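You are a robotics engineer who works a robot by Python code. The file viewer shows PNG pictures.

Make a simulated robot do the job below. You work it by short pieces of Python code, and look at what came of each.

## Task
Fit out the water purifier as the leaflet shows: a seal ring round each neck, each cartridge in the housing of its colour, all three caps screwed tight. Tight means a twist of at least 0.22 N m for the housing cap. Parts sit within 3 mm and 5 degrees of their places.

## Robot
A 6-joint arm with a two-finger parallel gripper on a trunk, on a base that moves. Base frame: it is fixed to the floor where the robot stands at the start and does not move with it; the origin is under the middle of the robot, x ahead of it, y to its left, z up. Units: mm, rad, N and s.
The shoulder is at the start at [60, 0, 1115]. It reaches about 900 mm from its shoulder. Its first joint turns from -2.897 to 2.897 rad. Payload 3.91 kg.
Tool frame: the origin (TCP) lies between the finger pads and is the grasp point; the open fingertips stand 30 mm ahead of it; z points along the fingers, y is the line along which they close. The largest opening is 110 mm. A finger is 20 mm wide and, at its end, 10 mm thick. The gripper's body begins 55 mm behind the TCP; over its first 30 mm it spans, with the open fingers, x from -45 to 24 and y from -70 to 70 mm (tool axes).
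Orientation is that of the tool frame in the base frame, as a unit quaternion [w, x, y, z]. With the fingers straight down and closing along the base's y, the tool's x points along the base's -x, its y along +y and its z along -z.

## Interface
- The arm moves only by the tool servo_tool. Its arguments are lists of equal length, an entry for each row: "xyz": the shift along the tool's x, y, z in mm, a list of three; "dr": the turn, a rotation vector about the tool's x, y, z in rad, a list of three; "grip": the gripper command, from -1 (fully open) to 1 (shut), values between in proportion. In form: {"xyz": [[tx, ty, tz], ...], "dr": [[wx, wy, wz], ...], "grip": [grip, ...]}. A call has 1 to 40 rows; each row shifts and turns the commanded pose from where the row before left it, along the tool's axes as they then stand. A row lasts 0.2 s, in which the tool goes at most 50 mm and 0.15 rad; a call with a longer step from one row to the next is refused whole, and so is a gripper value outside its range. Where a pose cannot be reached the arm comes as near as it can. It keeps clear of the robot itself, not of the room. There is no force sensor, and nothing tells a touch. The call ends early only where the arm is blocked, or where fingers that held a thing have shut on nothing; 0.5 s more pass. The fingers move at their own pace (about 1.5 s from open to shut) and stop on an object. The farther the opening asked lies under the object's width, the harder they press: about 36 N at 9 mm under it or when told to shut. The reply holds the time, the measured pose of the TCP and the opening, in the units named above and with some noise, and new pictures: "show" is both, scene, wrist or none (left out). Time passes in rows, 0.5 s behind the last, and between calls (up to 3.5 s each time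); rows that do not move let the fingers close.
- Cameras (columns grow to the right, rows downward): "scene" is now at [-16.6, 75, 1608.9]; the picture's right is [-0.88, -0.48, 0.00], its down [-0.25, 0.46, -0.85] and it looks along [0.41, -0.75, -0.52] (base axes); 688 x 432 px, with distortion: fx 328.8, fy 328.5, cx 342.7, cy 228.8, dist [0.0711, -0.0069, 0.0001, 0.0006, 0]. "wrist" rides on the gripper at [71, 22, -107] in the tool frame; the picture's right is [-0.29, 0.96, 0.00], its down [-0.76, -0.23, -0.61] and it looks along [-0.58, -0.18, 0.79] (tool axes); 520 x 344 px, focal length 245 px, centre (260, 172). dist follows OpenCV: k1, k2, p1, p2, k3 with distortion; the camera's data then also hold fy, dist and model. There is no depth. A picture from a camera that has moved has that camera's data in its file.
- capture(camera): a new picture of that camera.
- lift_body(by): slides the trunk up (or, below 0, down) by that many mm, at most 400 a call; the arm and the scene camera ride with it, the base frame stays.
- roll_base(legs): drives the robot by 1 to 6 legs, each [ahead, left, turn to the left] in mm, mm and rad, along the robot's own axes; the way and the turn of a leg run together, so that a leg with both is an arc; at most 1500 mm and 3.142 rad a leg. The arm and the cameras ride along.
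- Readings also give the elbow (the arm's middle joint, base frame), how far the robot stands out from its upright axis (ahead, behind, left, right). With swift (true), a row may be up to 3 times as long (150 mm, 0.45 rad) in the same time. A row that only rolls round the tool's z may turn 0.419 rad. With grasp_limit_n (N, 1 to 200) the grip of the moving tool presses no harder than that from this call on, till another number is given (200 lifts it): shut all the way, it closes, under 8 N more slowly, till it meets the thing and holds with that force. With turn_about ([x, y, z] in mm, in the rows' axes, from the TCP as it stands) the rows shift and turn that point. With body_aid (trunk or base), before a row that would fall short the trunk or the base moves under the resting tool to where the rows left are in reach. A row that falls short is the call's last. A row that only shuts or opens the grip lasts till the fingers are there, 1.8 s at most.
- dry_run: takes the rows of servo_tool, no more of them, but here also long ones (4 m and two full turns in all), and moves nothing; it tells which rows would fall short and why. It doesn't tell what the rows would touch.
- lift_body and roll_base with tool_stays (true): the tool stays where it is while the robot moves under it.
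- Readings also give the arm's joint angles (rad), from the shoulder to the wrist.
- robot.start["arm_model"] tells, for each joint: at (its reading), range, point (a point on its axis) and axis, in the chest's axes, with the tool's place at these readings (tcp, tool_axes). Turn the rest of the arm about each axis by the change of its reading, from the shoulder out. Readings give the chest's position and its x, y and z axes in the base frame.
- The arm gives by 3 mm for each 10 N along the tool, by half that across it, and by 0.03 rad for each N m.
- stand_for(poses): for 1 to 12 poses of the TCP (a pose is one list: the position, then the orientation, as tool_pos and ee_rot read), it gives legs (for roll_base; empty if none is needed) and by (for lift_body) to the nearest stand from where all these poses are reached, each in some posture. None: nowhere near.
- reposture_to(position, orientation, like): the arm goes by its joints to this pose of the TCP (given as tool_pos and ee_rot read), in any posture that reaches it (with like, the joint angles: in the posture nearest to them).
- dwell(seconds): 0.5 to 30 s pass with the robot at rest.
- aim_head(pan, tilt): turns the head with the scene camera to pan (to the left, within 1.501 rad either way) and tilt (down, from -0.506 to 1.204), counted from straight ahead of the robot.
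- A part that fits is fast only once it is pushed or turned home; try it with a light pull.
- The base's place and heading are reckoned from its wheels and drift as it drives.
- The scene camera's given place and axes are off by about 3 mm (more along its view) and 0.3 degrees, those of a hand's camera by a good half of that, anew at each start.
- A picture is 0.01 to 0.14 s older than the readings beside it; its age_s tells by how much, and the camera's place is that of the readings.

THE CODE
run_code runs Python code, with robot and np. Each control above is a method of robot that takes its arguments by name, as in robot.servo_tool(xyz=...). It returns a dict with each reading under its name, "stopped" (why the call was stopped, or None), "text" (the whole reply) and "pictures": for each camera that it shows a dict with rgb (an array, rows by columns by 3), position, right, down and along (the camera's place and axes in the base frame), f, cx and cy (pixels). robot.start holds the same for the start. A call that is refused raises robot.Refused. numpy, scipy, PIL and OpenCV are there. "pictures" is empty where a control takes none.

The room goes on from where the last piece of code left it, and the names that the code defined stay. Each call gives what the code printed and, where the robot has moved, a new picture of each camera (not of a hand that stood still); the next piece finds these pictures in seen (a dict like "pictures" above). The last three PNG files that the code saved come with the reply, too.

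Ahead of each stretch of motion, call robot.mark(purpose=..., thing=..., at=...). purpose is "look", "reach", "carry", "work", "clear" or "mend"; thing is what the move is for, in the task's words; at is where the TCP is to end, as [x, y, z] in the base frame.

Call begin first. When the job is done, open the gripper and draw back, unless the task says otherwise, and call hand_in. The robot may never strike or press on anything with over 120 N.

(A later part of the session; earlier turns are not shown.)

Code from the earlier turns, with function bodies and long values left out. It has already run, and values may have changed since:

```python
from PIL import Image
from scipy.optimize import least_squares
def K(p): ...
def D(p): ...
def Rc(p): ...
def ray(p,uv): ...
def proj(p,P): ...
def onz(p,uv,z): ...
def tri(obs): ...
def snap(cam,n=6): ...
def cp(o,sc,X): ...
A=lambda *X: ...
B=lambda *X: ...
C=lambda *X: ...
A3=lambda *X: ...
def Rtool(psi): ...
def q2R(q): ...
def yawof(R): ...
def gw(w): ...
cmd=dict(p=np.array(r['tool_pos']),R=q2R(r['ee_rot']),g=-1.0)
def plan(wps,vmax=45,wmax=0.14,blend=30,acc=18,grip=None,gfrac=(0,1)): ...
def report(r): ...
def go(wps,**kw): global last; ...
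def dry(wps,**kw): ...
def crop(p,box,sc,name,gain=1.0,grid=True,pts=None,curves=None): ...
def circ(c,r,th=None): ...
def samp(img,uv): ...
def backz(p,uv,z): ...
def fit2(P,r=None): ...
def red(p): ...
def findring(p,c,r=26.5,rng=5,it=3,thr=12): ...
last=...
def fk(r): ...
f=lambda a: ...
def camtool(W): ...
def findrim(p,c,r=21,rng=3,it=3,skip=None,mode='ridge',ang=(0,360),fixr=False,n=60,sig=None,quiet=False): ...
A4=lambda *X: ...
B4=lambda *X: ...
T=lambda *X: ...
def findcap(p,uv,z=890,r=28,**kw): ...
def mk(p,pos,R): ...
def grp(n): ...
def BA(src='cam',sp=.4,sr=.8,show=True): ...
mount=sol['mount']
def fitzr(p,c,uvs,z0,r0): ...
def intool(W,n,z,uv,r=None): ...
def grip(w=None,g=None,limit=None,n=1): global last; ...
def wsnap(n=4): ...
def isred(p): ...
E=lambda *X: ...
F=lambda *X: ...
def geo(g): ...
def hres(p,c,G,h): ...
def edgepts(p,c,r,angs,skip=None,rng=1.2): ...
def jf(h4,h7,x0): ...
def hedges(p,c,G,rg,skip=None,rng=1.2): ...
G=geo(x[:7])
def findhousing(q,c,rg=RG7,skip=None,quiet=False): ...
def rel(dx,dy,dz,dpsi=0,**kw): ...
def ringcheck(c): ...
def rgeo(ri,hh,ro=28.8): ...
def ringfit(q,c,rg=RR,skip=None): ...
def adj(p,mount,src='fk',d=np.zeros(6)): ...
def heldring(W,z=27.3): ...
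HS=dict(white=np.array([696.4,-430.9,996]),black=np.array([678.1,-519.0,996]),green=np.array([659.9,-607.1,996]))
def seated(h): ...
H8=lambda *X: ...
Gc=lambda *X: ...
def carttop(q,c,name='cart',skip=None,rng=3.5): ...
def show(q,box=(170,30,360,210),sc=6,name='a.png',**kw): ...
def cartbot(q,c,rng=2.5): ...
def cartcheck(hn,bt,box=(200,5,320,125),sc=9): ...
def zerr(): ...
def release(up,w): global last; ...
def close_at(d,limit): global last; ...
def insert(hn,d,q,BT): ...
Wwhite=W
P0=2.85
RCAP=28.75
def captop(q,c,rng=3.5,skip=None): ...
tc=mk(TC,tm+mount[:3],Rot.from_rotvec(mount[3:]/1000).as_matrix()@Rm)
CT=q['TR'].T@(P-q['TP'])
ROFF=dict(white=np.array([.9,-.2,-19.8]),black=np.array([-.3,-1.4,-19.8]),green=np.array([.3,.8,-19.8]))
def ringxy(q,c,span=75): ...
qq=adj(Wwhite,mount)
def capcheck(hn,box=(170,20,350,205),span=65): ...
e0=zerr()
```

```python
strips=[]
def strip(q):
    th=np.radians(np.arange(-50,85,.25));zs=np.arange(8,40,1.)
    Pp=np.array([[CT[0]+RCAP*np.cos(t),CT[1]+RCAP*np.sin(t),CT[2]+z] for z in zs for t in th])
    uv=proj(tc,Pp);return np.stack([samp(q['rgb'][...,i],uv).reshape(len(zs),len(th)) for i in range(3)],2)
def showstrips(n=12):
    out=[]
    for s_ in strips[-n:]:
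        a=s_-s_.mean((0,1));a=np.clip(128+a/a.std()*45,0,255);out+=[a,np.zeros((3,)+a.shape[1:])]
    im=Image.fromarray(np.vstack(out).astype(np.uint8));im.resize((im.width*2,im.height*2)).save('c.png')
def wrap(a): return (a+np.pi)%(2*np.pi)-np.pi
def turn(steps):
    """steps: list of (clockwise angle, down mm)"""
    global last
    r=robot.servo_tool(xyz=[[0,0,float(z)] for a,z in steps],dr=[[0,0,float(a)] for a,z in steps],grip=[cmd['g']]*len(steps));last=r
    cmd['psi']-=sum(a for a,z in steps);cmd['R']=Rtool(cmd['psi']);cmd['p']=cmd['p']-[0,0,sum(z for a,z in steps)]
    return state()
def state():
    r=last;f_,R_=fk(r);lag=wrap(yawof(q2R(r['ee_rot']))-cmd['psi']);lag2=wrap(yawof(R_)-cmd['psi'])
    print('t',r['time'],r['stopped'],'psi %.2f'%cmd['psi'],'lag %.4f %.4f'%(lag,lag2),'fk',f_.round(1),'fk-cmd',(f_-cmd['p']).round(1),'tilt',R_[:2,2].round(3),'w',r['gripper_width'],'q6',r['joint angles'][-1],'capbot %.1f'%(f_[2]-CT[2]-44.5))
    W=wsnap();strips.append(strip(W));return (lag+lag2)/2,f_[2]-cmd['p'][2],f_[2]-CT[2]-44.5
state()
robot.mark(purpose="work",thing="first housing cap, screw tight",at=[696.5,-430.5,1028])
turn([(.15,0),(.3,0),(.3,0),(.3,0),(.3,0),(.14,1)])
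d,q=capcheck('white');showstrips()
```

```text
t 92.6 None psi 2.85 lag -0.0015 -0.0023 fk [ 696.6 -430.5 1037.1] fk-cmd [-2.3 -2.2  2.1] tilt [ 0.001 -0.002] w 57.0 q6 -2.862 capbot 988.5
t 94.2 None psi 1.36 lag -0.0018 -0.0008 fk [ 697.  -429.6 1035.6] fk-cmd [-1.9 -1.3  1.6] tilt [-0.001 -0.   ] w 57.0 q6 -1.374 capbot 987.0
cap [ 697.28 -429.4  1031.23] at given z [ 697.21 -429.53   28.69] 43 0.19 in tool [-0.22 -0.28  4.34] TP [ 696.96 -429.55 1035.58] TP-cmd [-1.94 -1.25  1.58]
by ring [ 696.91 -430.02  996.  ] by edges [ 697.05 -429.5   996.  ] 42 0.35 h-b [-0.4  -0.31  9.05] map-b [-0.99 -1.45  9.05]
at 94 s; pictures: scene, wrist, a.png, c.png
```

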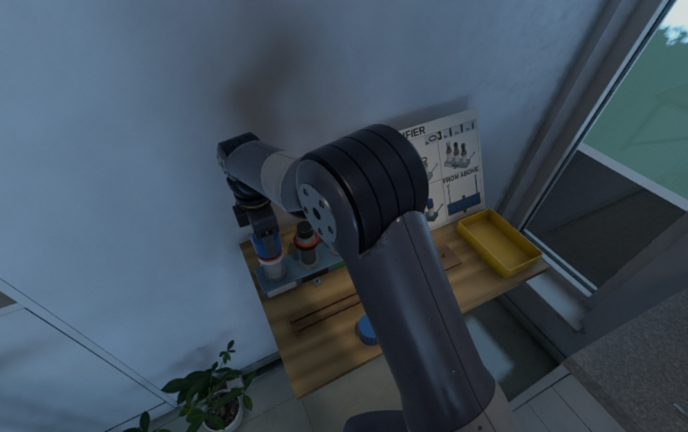

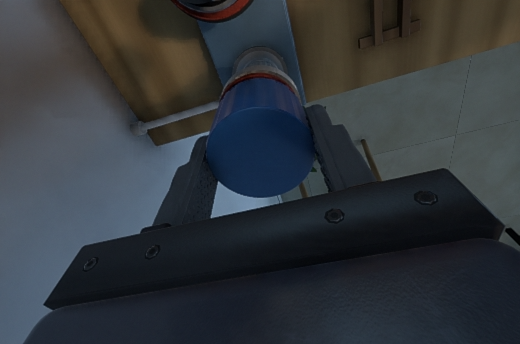

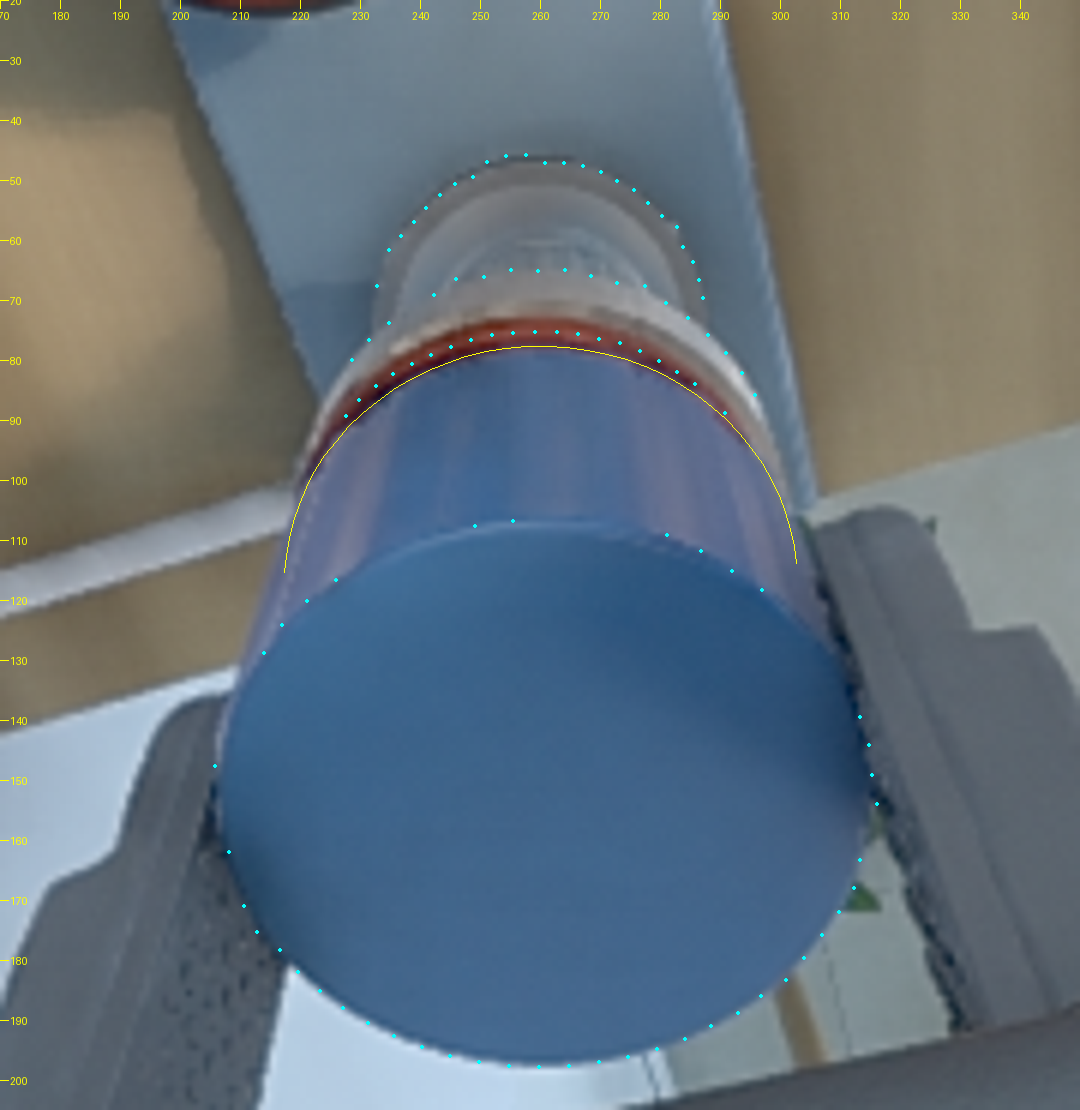

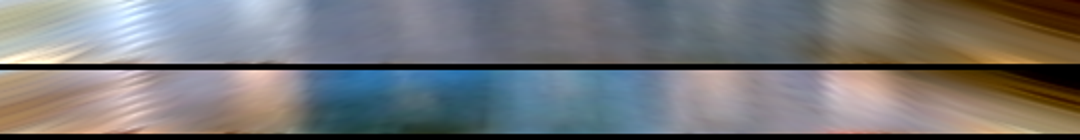

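```python
l,ez,cb=turn([(.14,.9),(.35,0),(.35,0),(.35,0),(.35,0),(.35,0),(.35,0),(.14,1)])
for k in range(3):
    if l>.004:break
    l,ez,cb=turn([(.2,0),(.25,0),(.14,float(np.clip(.5+1.6-ez,0,1.2)))])
d,q=capcheck('white');showstrips();crop(snap('scene'),(220,170,340,290),9,'b.png',1.7)
```

```text
t 96.1 None psi -1.02 lag 0.0006 0.0012 fk [ 697.1 -431.  1035.3] fk-cmd [-1.8 -2.7  3.2] tilt [ 0.003 -0.   ] w 57.0 q6 1.002 capbot 986.6
t 97.0 None psi -1.61 lag -0.0004 -0.0010 fk [ 697.3 -430.9 1035.2] fk-cmd [-1.6 -2.6  3.1] tilt [ 0.004 -0.003] w 57.0 q6 1.597 capbot 986.5
t 97.9 None psi -2.20 lag 0.0036 0.0032 fk [ 696.8 -430.6 1034.7] fk-cmd [-2.1 -2.3  2.6] tilt [ 0.002 -0.003] w 57.0 q6 2.183 capbot 986.1
t 98.8 None psi -2.79 lag 0.0004 -0.0008 fk [ 696.5 -430.5 1034.2] fk-cmd [-2.4 -2.2  2.1] tilt [-0.002 -0.003] w 57.0 q6 2.777 capbot 985.6
cap [ 696.05 -430.45 1029.6 ] at given z [ 696.37 -430.43   28.62] 48 0.21 in tool [-0.41 -0.27  4.59] TP [ 696.54 -430.55 1034.19] TP-cmd [-2.36 -2.25  2.09]
by ring [ 696.91 -430.48  996.  ] by edges [ 696.2  -430.64  996.  ] 44 0.24 h-b [ 0.48 -0.19 10.43] map-b [ 0.32 -0.53 10.43]
at 99 s; pictures: scene, wrist, a.png, c.png, b.png
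```

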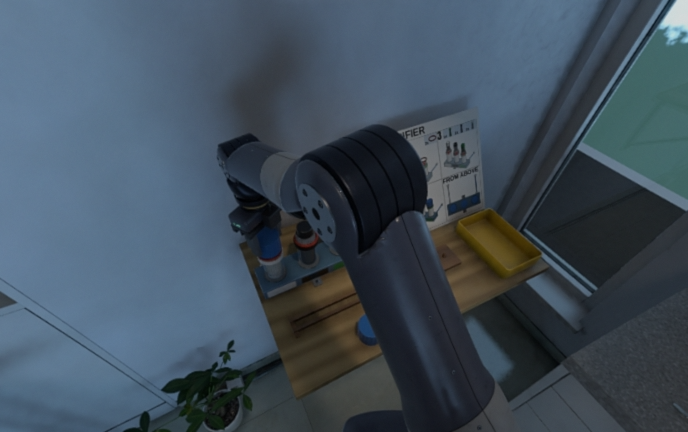

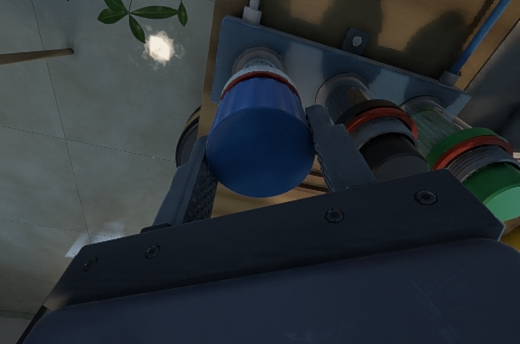

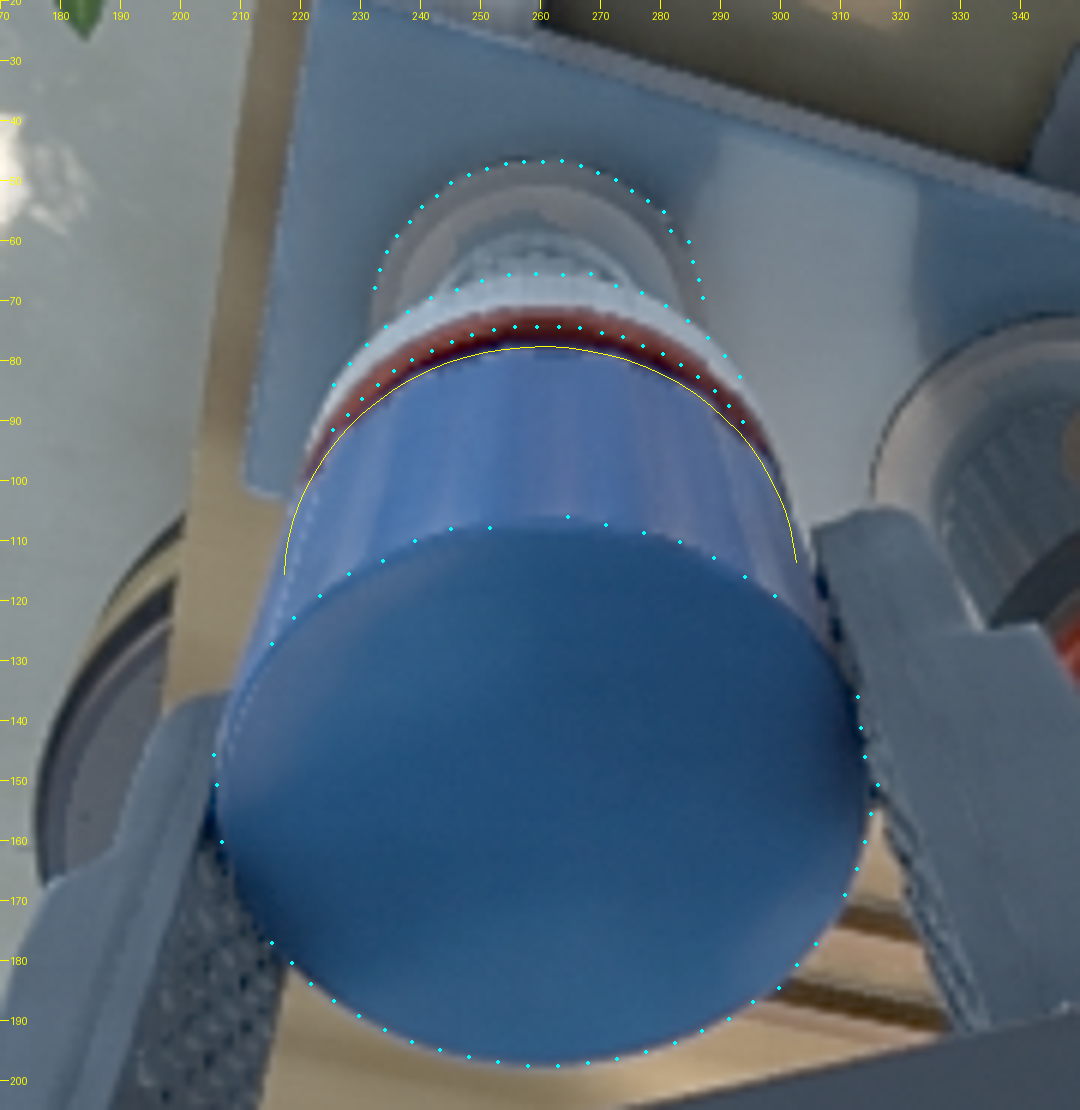

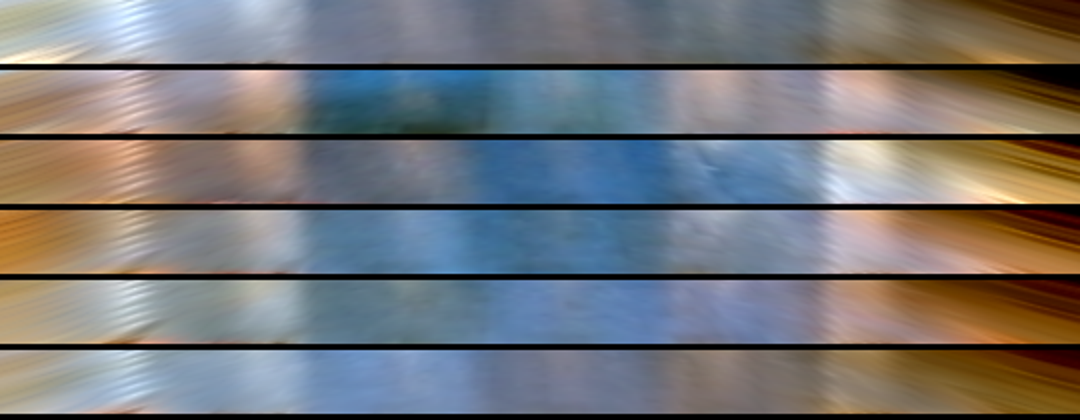

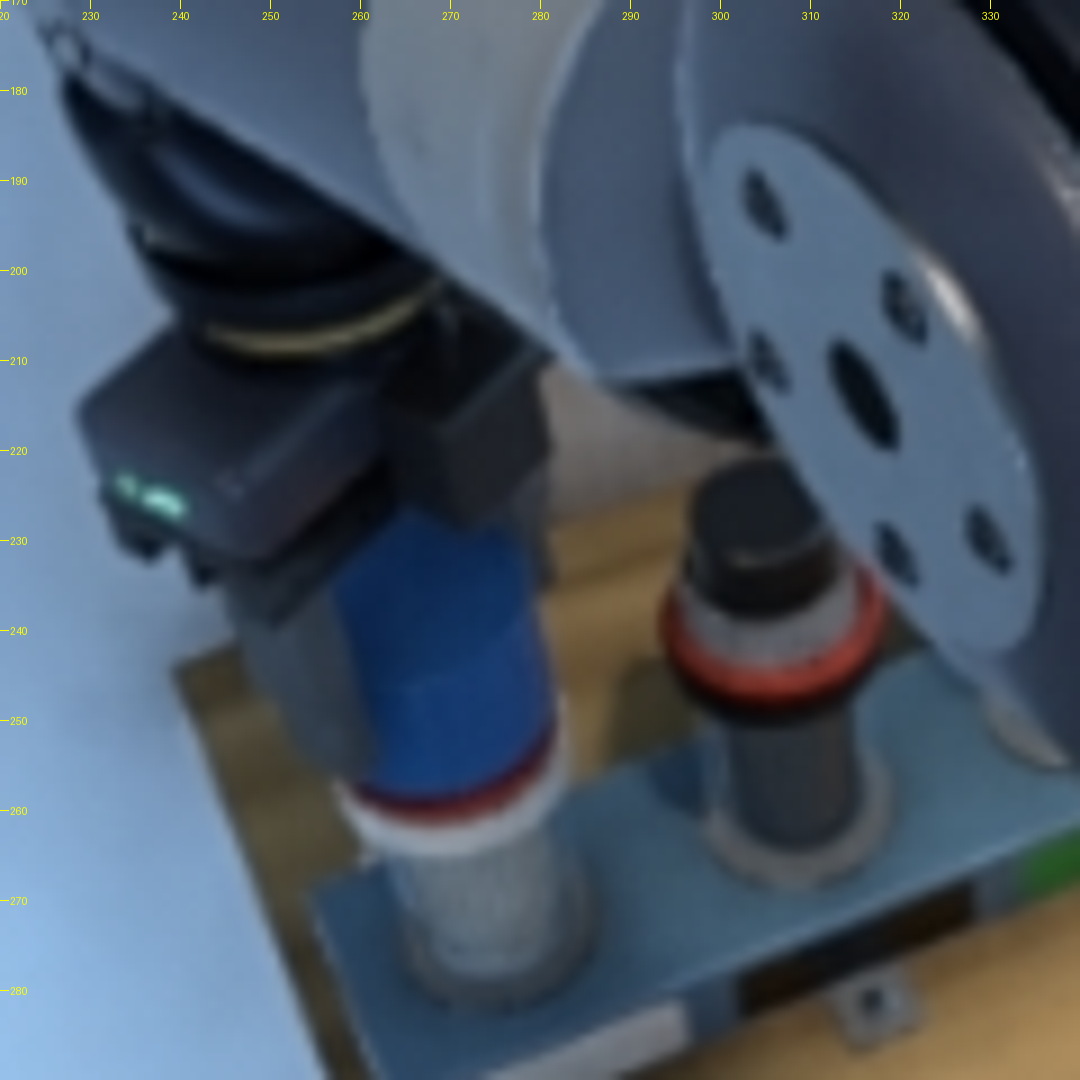

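```python
def regrip(ez,psi_to,w=72,limit=20):
    global last
    ang=psi_to-cmd['psi'];n=int(np.ceil((ang-.4)/.41));st=[.2]+[(ang-.4)/n]*n+[.2]
    up=float(max(0,ez+.8))
    xyz=[[0,0,-up],[0,0,0]]+[[0,0,0]]*len(st)+[[0,0,0]]
    dr=[[0,0,0],[0,0,0]]+[[0,0,-a] for a in st]+[[0,0,0]]
    g=[1,gw(w)]+[gw(w)]*len(st)+[1]
    r=robot.servo_tool(xyz=xyz,dr=dr,grip=g,grasp_limit_n=limit);last=r
    assert not r['stopped'],r['text']
    cmd['psi']=psi_to;cmd['R']=Rtool(psi_to);cmd['p']=cmd['p']+[0,0,up];cmd['g']=1.
    W=wsnap();q=adj(W,mount);P,uv=captop(q,q['TP']+q['TR']@CT,rng=2.5);CT[:]=q['TR'].T@(P-q['TP'])
    return state()
total=P0-cmd['psi']
strips.clear()
l,ez,cb=regrip(ez,P0)
assert last['gripper_width']<58.5
for k in range(6):
    l,ez,cb=turn([(.14,float(np.clip(1.2-ez,0,2))),(.3,0),(.3,0),(.2,0)]);total+=.94
    if l>.005 or last['stopped']:break
print('total',total)
d,q=capcheck('white');showstrips();crop(snap('scene'),(220,170,340,290),9,'b.png',1.7)
```

```text
cap [ 696.67 -429.97 1029.96] at given z [ 696.64 -429.96   28.76] 47 0.17 in tool [-0.23 -0.32  4.08] TP [ 696.8  -430.34 1034.03] TP-cmd [-2.1  -2.04 -0.96]
t 103.8 None psi 2.85 lag -0.0055 -0.0053 fk [ 696.8 -430.3 1034. ] fk-cmd [-2.1 -2.  -1. ] tilt [-0.002 -0.002] w 56.8 q6 -2.859 capbot 985.5
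t 105.0 None psi 1.91 lag -0.0054 -0.0054 fk [ 697.3 -429.2 1034. ] fk-cmd [-1.6 -0.9  1. ] tilt [0.    0.002] w 56.8 q6 -1.92 capbot 985.5
t 106.2 None psi 0.97 lag -0.0069 -0.0086 fk [ 697.4 -429.4 1033.3] fk-cmd [-1.5 -1.1  0.4] tilt [0.001 0.002] w 56.8 q6 -0.977 capbot 984.7
t 107.3 None psi 0.03 lag -0.0040 -0.0037 fk [ 697.3 -430.1 1033.1] fk-cmd [-1.6 -1.8  1. ] tilt [0.003 0.002] w 56.8 q6 -0.044 capbot 984.5
t 108.4 None psi -0.91 lag -0.0057 -0.0039 fk [ 697.2 -431.2 1032.1] fk-cmd [-1.7 -2.9  0.3] tilt [ 0.005 -0.   ] w 56.8 q6 0.897 capbot 983.6
t 109.5 None psi -1.85 lag -0.0074 -0.0052 fk [ 696.7 -430.6 1031.9] fk-cmd [-2.2 -2.3  1. ] tilt [ 0.003 -0.002] w 56.8 q6 1.841 capbot 983.4
t 110.6 None psi -2.79 lag -0.0058 -0.0050 fk [ 696.6 -429.9 1030.8] fk-cmd [-2.3 -1.6  0.1] tilt [-0.001 -0.005] w 56.8 q6 2.784 capbot 982.2
total 11.279999999999998
cap [ 695.98 -429.89 1026.44] at given z [ 696.17 -429.88   28.67] 50 0.23 in tool [-0.53 -0.25  4.37] TP [ 696.57 -429.93 1030.8 ] TP-cmd [-2.33 -1.63  0.07]
by ring [ 697.19 -430.1   996.  ] by edges [ 696.  -430.2  996. ] 42 0.27 h-b [ 0.44 -0.2  13.77] map-b [ 0.25 -0.95 13.77]
at 111 s; pictures: scene, wrist, a.png, c.png, b.png
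```

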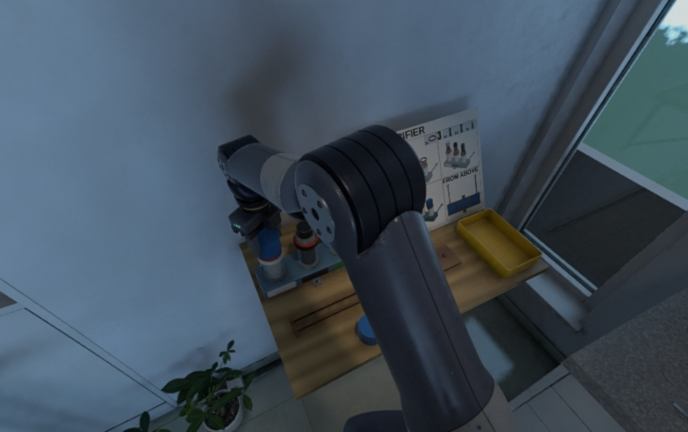

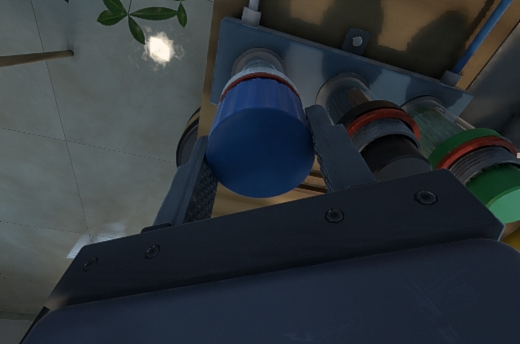

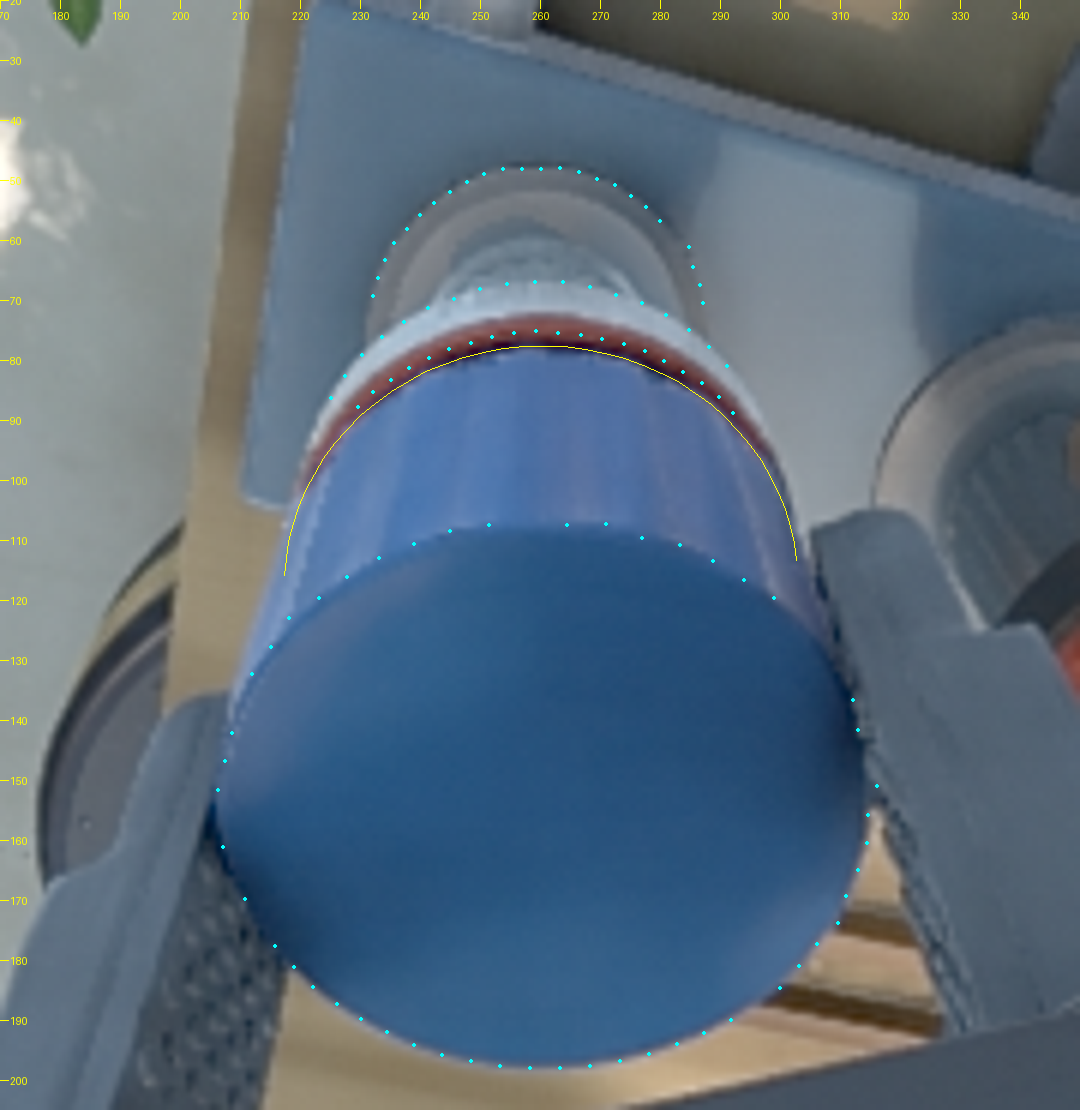

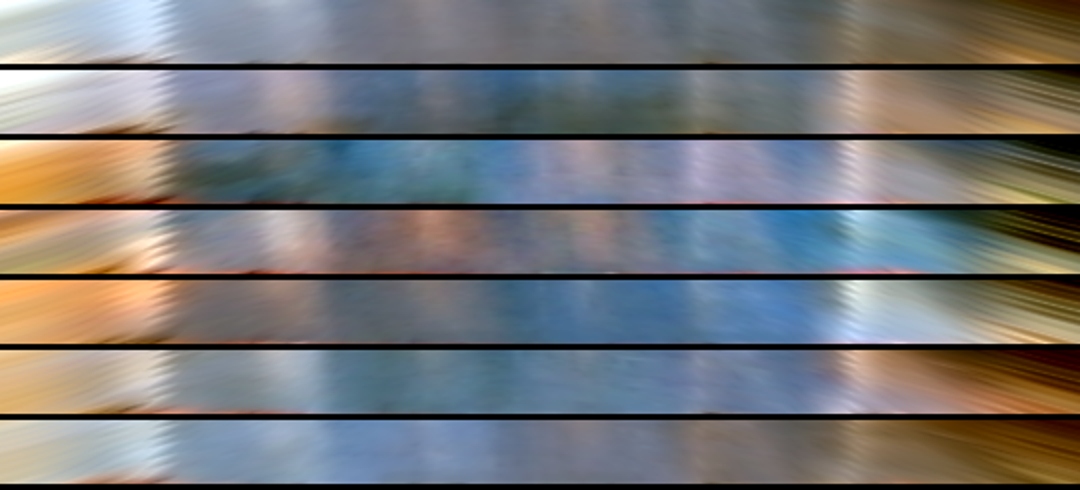

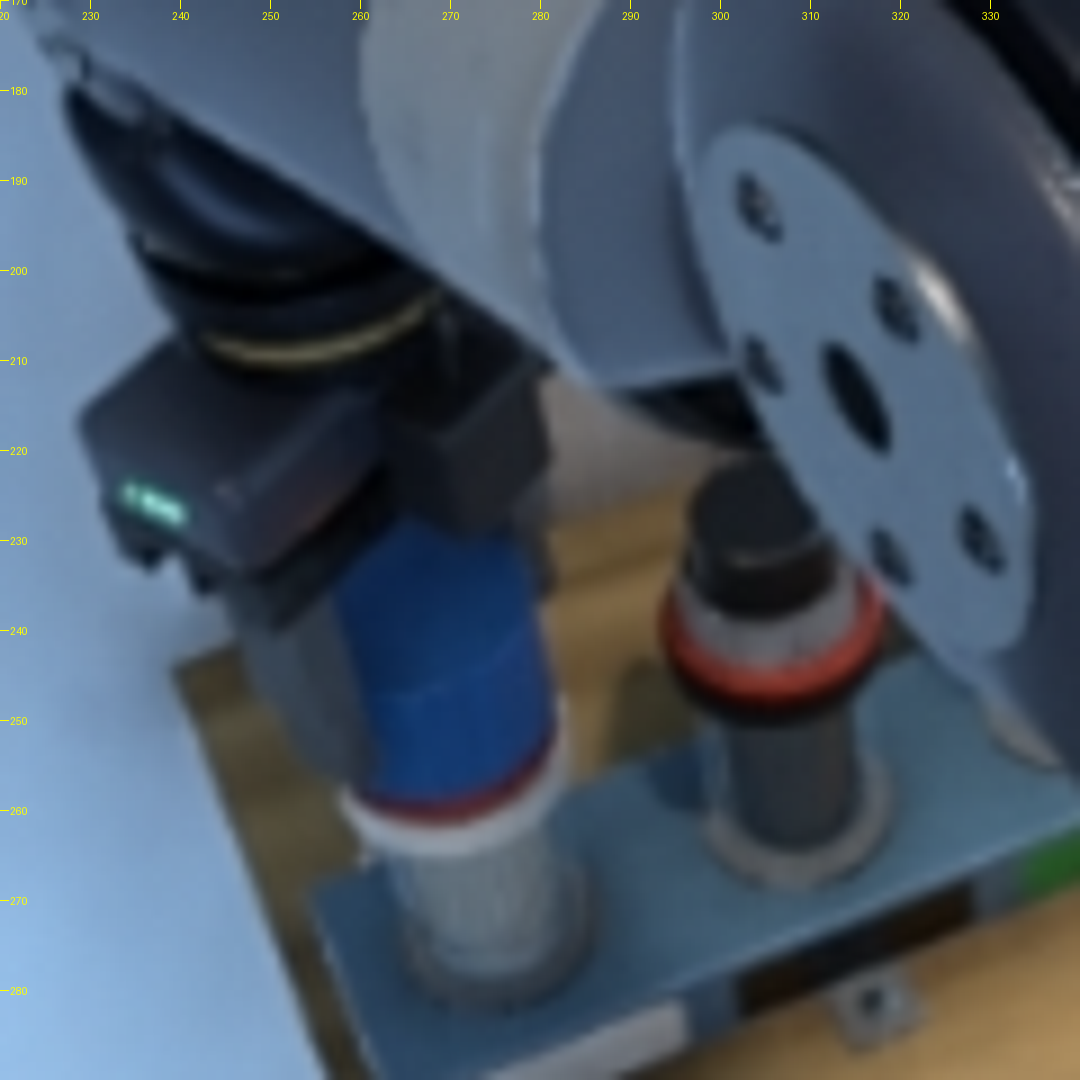

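```python
strips.clear()
l0,ez,cb=regrip(ez,P0)
assert last['gripper_width']<58.5
for k in range(9):
    l,ez,cb=turn([(.14,float(np.clip(.6-ez,0,1.5))),(.29,0),(.2,0)]);total+=.63
    if l-l0>.006 or last['stopped']:break
print('total',total)
d,q=capcheck('white');showstrips();crop(snap('scene'),(220,170,340,290),9,'b.png',1.7)
```

```text
cap [ 696.26 -430.33 1026.67] at given z [ 696.16 -430.27   28.79] 46 0.23 in tool [-0.53 -0.31  3.91] TP [ 696.7  -430.78 1030.58] TP-cmd [-2.2  -2.48 -1.02]
t 115.6 None psi 2.85 lag -0.0035 -0.0058 fk [ 696.7 -430.8 1030.6] fk-cmd [-2.2 -2.5 -1. ] tilt [-0.005 -0.   ] w 57.4 q6 -2.861 capbot 982.2
t 116.6 None psi 2.22 lag -0.0030 -0.0054 fk [ 696.7 -430.3 1030.5] fk-cmd [-2.2 -2.   0.4] tilt [-0.003  0.002] w 57.3 q6 -2.232 capbot 982.1
t 117.5 None psi 1.59 lag -0.0022 -0.0009 fk [ 697.2 -430.1 1030.6] fk-cmd [-1.7 -1.8  0.6] tilt [0.    0.002] w 57.3 q6 -1.607 capbot 982.2
t 118.4 None psi 0.96 lag 0.0004 -0.0009 fk [ 698.6 -430.1 1029.3] fk-cmd [-0.3 -1.8 -0.6] tilt [0.001 0.002] w 57.3 q6 -0.977 capbot 980.9
t 119.4 None psi 0.33 lag -0.0046 -0.0058 fk [ 698.7 -430.1 1029.3] fk-cmd [-0.2 -1.8  0.6] tilt [0.003 0.002] w 57.3 q6 -0.342 capbot 980.9
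t 120.4 None psi -0.30 lag 0.0009 -0.0007 fk [ 699.3 -430.6 1029. ] fk-cmd [ 0.4 -2.3  0.3] tilt [0.004 0.002] w 57.3 q6 0.283 capbot 980.6
t 121.4 None psi -0.93 lag -0.0053 -0.0069 fk [ 698.1 -430.9 1029. ] fk-cmd [-0.8 -2.6  0.6] tilt [ 0.003 -0.   ] w 57.3 q6 0.92 capbot 980.6
t 122.3 None psi -1.56 lag -0.0051 -0.0062 fk [ 697.9 -430.3 1028.6] fk-cmd [-1.  -2.   0.2] tilt [ 0.002 -0.002] w 57.2 q6 1.552 capbot 980.2
t 123.2 None psi -2.19 lag -0.0001 -0.0017 fk [ 697.9 -430.4 1028.6] fk-cmd [-1.  -2.1  0.6] tilt [ 0.002 -0.003] w 57.2 q6 2.178 capbot 980.2
t 124.2 None psi -2.82 lag -0.0044 -0.0057 fk [ 696.9 -430.3 1027.7] fk-cmd [-2.  -2.  -0.2] tilt [-0.005 -0.003] w 57.2 q6 2.812 capbot 979.3
total 16.950000000000003
cap [ 696.23 -430.18 1023.93] at given z [ 696.16 -430.18   28.78] 51 0.23 in tool [-0.54 -0.35  3.8 ] TP [ 696.87 -430.34 1027.73] TP-cmd [-2.03 -2.04 -0.24]
by ring [ 697.64 -430.44  996.  ] by edges [ 696.29 -430.65  996.  ] 40 0.18 h-b [ 0.88 -0.18 16.68] map-b [ 0.31 -0.54 16.68]
at 124 s; pictures: scene, wrist, a.png, c.png, b.png
```

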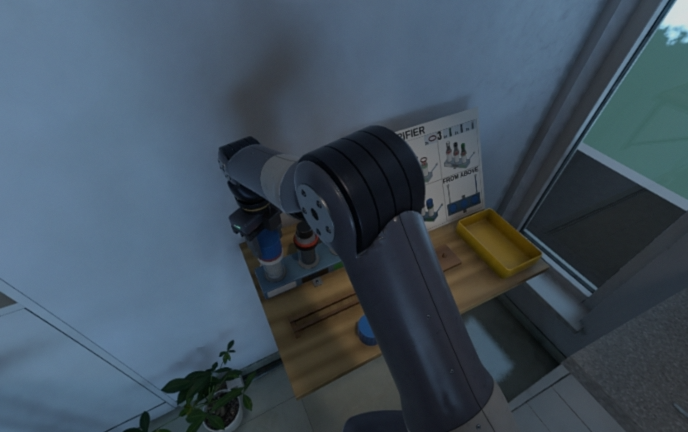

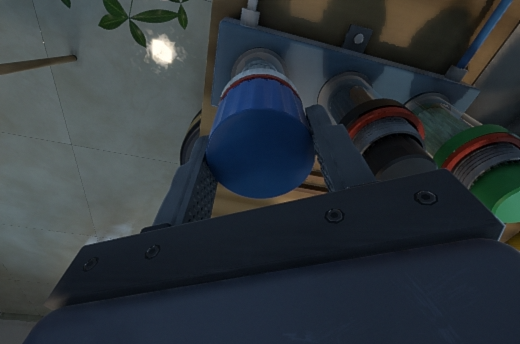

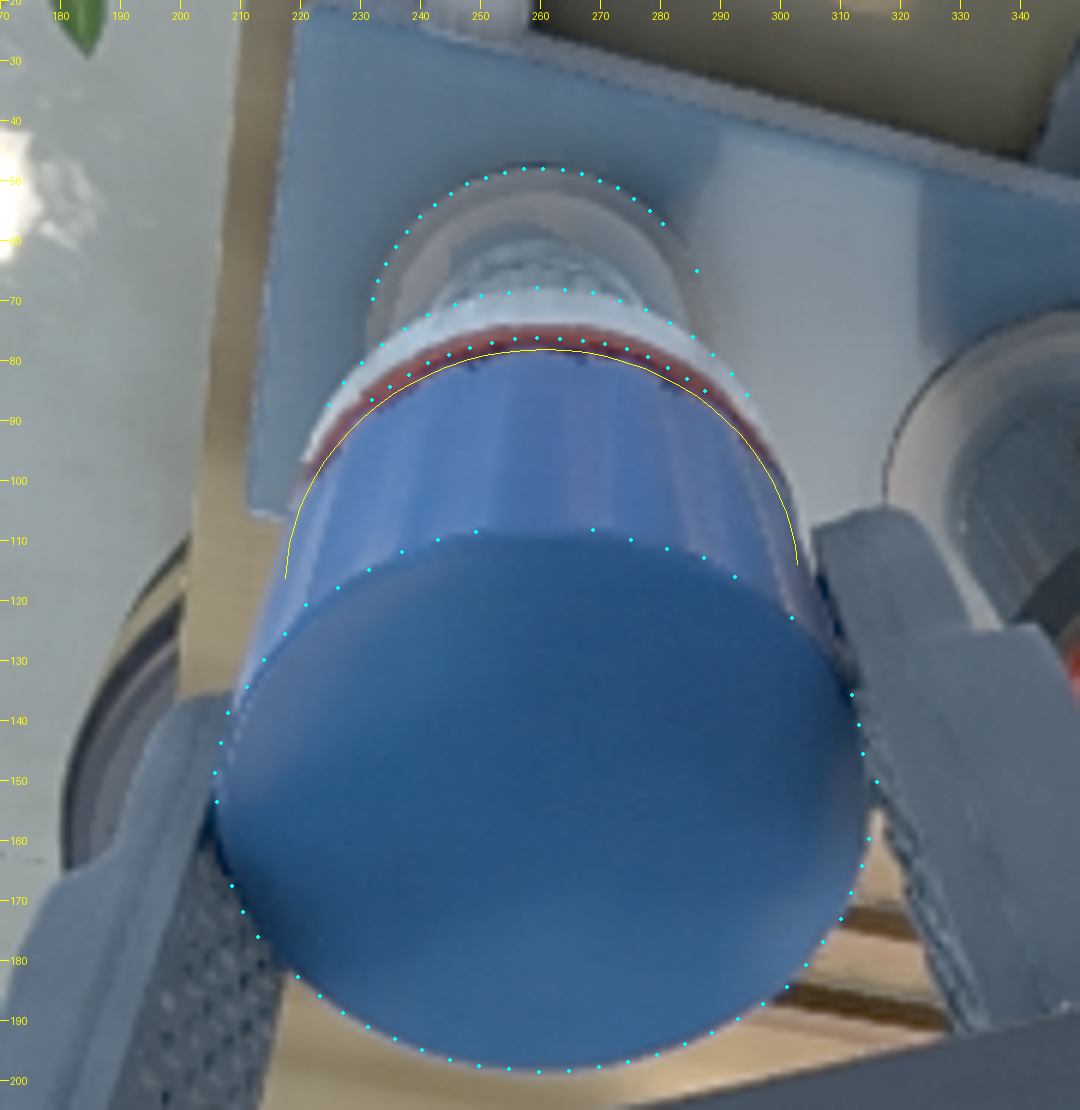

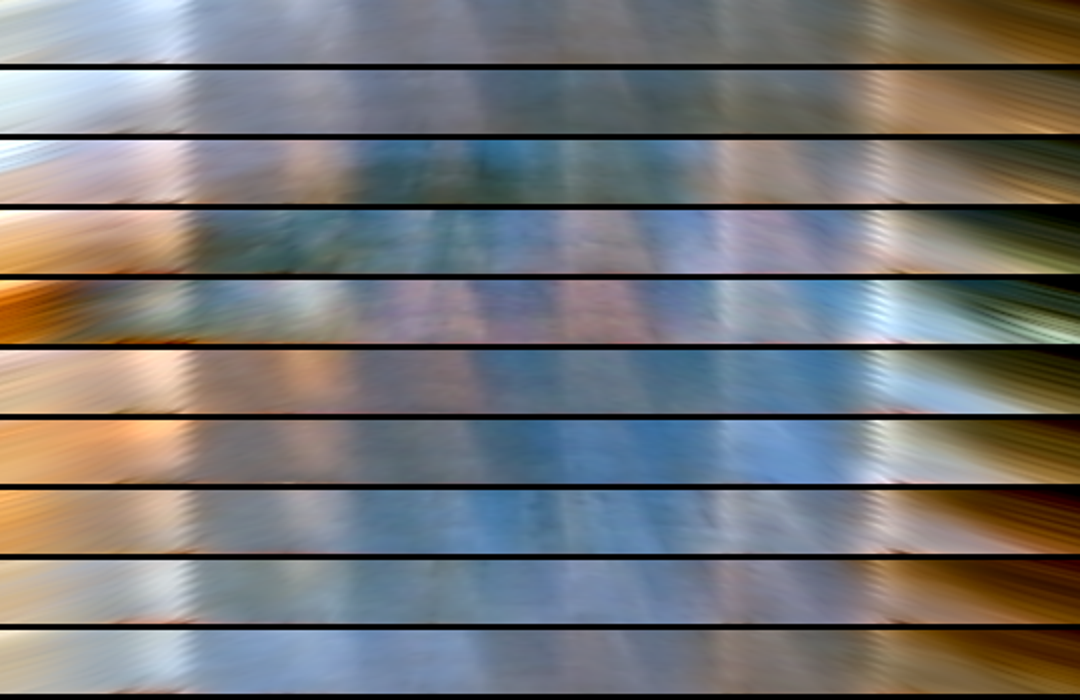

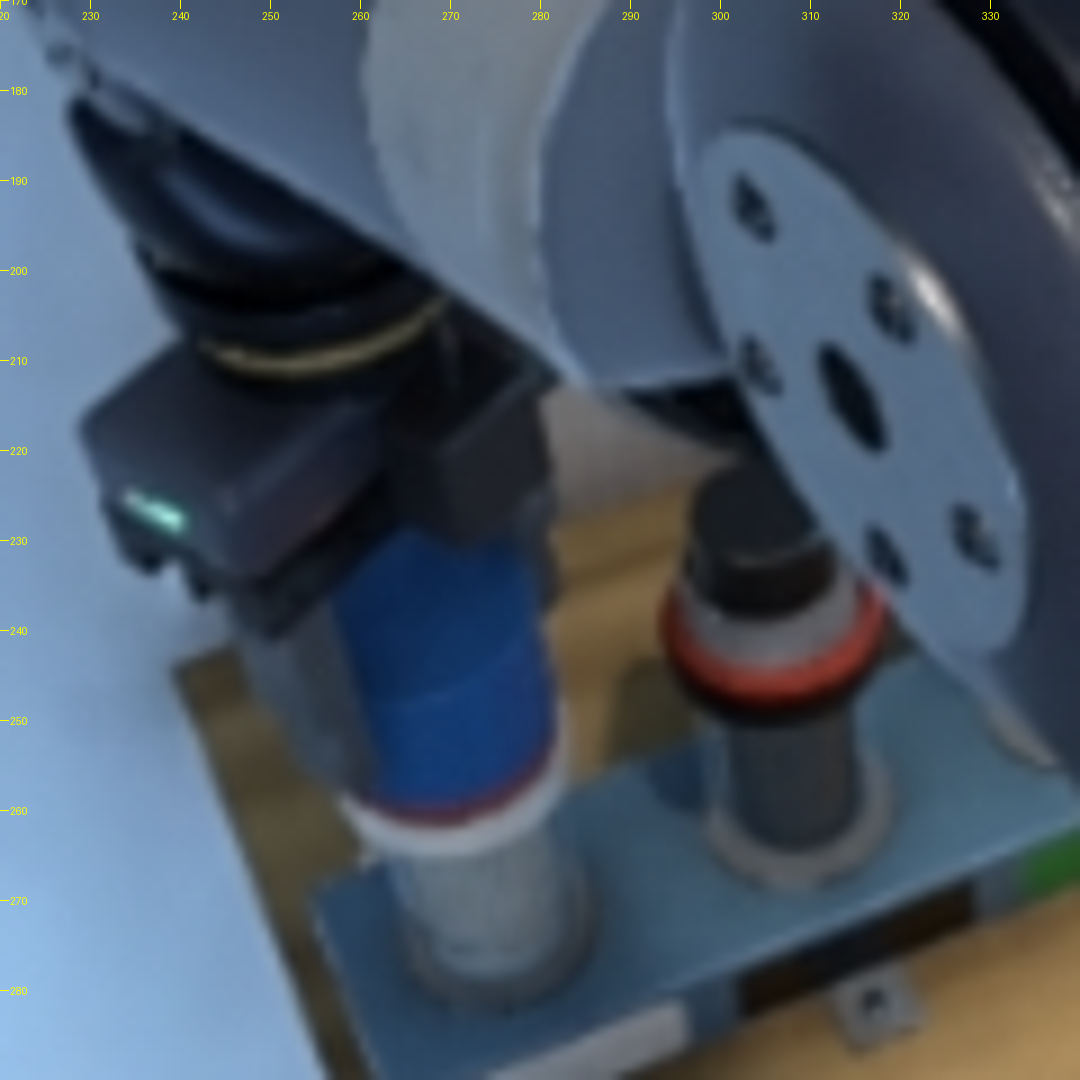

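```python
strips.clear()
l0,ez,cb=regrip(ez,1.2)
assert last['gripper_width']<58.5
for k in range(9):
    l,ez,cb=turn([(.14,float(np.clip(-.3-ez,0,1.))),(.3,0)]);total+=.44
    if l-l0>.008 or last['stopped']:break
print('total',total);print(last['text'])
d,q=capcheck('white');showstrips();crop(snap('scene'),(220,170,340,290),9,'b.png',1.7)
```

```text
cap [ 698.25 -428.79 1025.61] at given z [ 698.17 -428.9    28.69] 39 0.17 in tool [-0.92 -0.37  4.12] TP [ 697.57 -429.52 1029.73] TP-cmd [-1.33 -1.22  1.2 ]
t 128.3 None psi 1.20 lag -0.0018 -0.0029 fk [ 697.6 -429.5 1029.7] fk-cmd [-1.3 -1.2  1.2] tilt [0.001 0.003] w 57.0 q6 -1.215 capbot 981.1
t 129.1 None psi 0.76 lag -0.0038 -0.0029 fk [ 697.3 -429.5 1029.1] fk-cmd [-1.6 -1.2  0.5] tilt [0.001 0.003] w 57.3 q6 -0.775 capbot 980.5
t 129.9 None psi 0.32 lag -0.0025 -0.0025 fk [ 697.6 -429.7 1029. ] fk-cmd [-1.3 -1.4  0.5] tilt [0.004 0.002] w 57.3 q6 -0.335 capbot 980.4
t 130.8 None psi -0.12 lag -0.0061 -0.0068 fk [ 697.5 -430.1 1028.7] fk-cmd [-1.4 -1.8  0.2] tilt [ 0.004 -0.   ] w 57.3 q6 0.11 capbot 980.1
t 131.6 None psi -0.56 lag -0.0032 -0.0048 fk [ 697.6 -430.2 1028.9] fk-cmd [-1.3 -1.9  0.4] tilt [ 0.003 -0.   ] w 57.3 q6 0.548 capbot 980.3
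t 132.6 None psi -1.00 lag 0.0101 0.0093 fk [ 697.5 -429.6 1026.9] fk-cmd [-1.4 -1.3 -1.6] tilt [-0.001 -0.   ] w 57.3 q6 0.976 capbot 978.3
total 19.15000000000001
time: 132.6
tool_pos: [699.1, -428.6, 1027.1]
ee_rot: [-0.001, 0.475, 0.88, -0.001]
gripper_width: 57.3
joint angles: [-0.761, 0.836, 0.0, 1.103, 0.0, 1.203, 0.976]
elbow: [393.5, -425.6, 1381.1]
joints allow a turn about the tool's z of: [1.92, -4.014]
trunk travel left (down, up): [-555.0, 35.0]
robot x, y, heading: [100.7, -378.7, -0.773]
stands out: [516.0, 296.0, 443.0, 296.0]
chest position: [103.1, -379.2, 1114.7]
chest axes: [[0.7139, -0.7002, -0.0008], [0.7002, 0.7139, -0.0012], [0.0014, 0.0003, 1.0]]
head pan, tilt: [0.099, 0.848]
cap [ 698.31 -432.36 1022.37] at given z [ 698.22 -432.07   28.63] 54 0.42 in tool [-2.74 -0.77  4.56] TP [ 697.46 -429.65 1026.93] TP-cmd [-1.44 -1.35 -1.6 ]
by ring [ 698.15 -429.7   996.  ] by edges [ 698.42 -431.08  996.  ] 45 0.24 h-b [ 0.73  0.21 17.7 ] map-b [-1.16 -0.3  17.7 ]
at 133 s; pictures: scene, wrist, a.png, c.png, b.png
```

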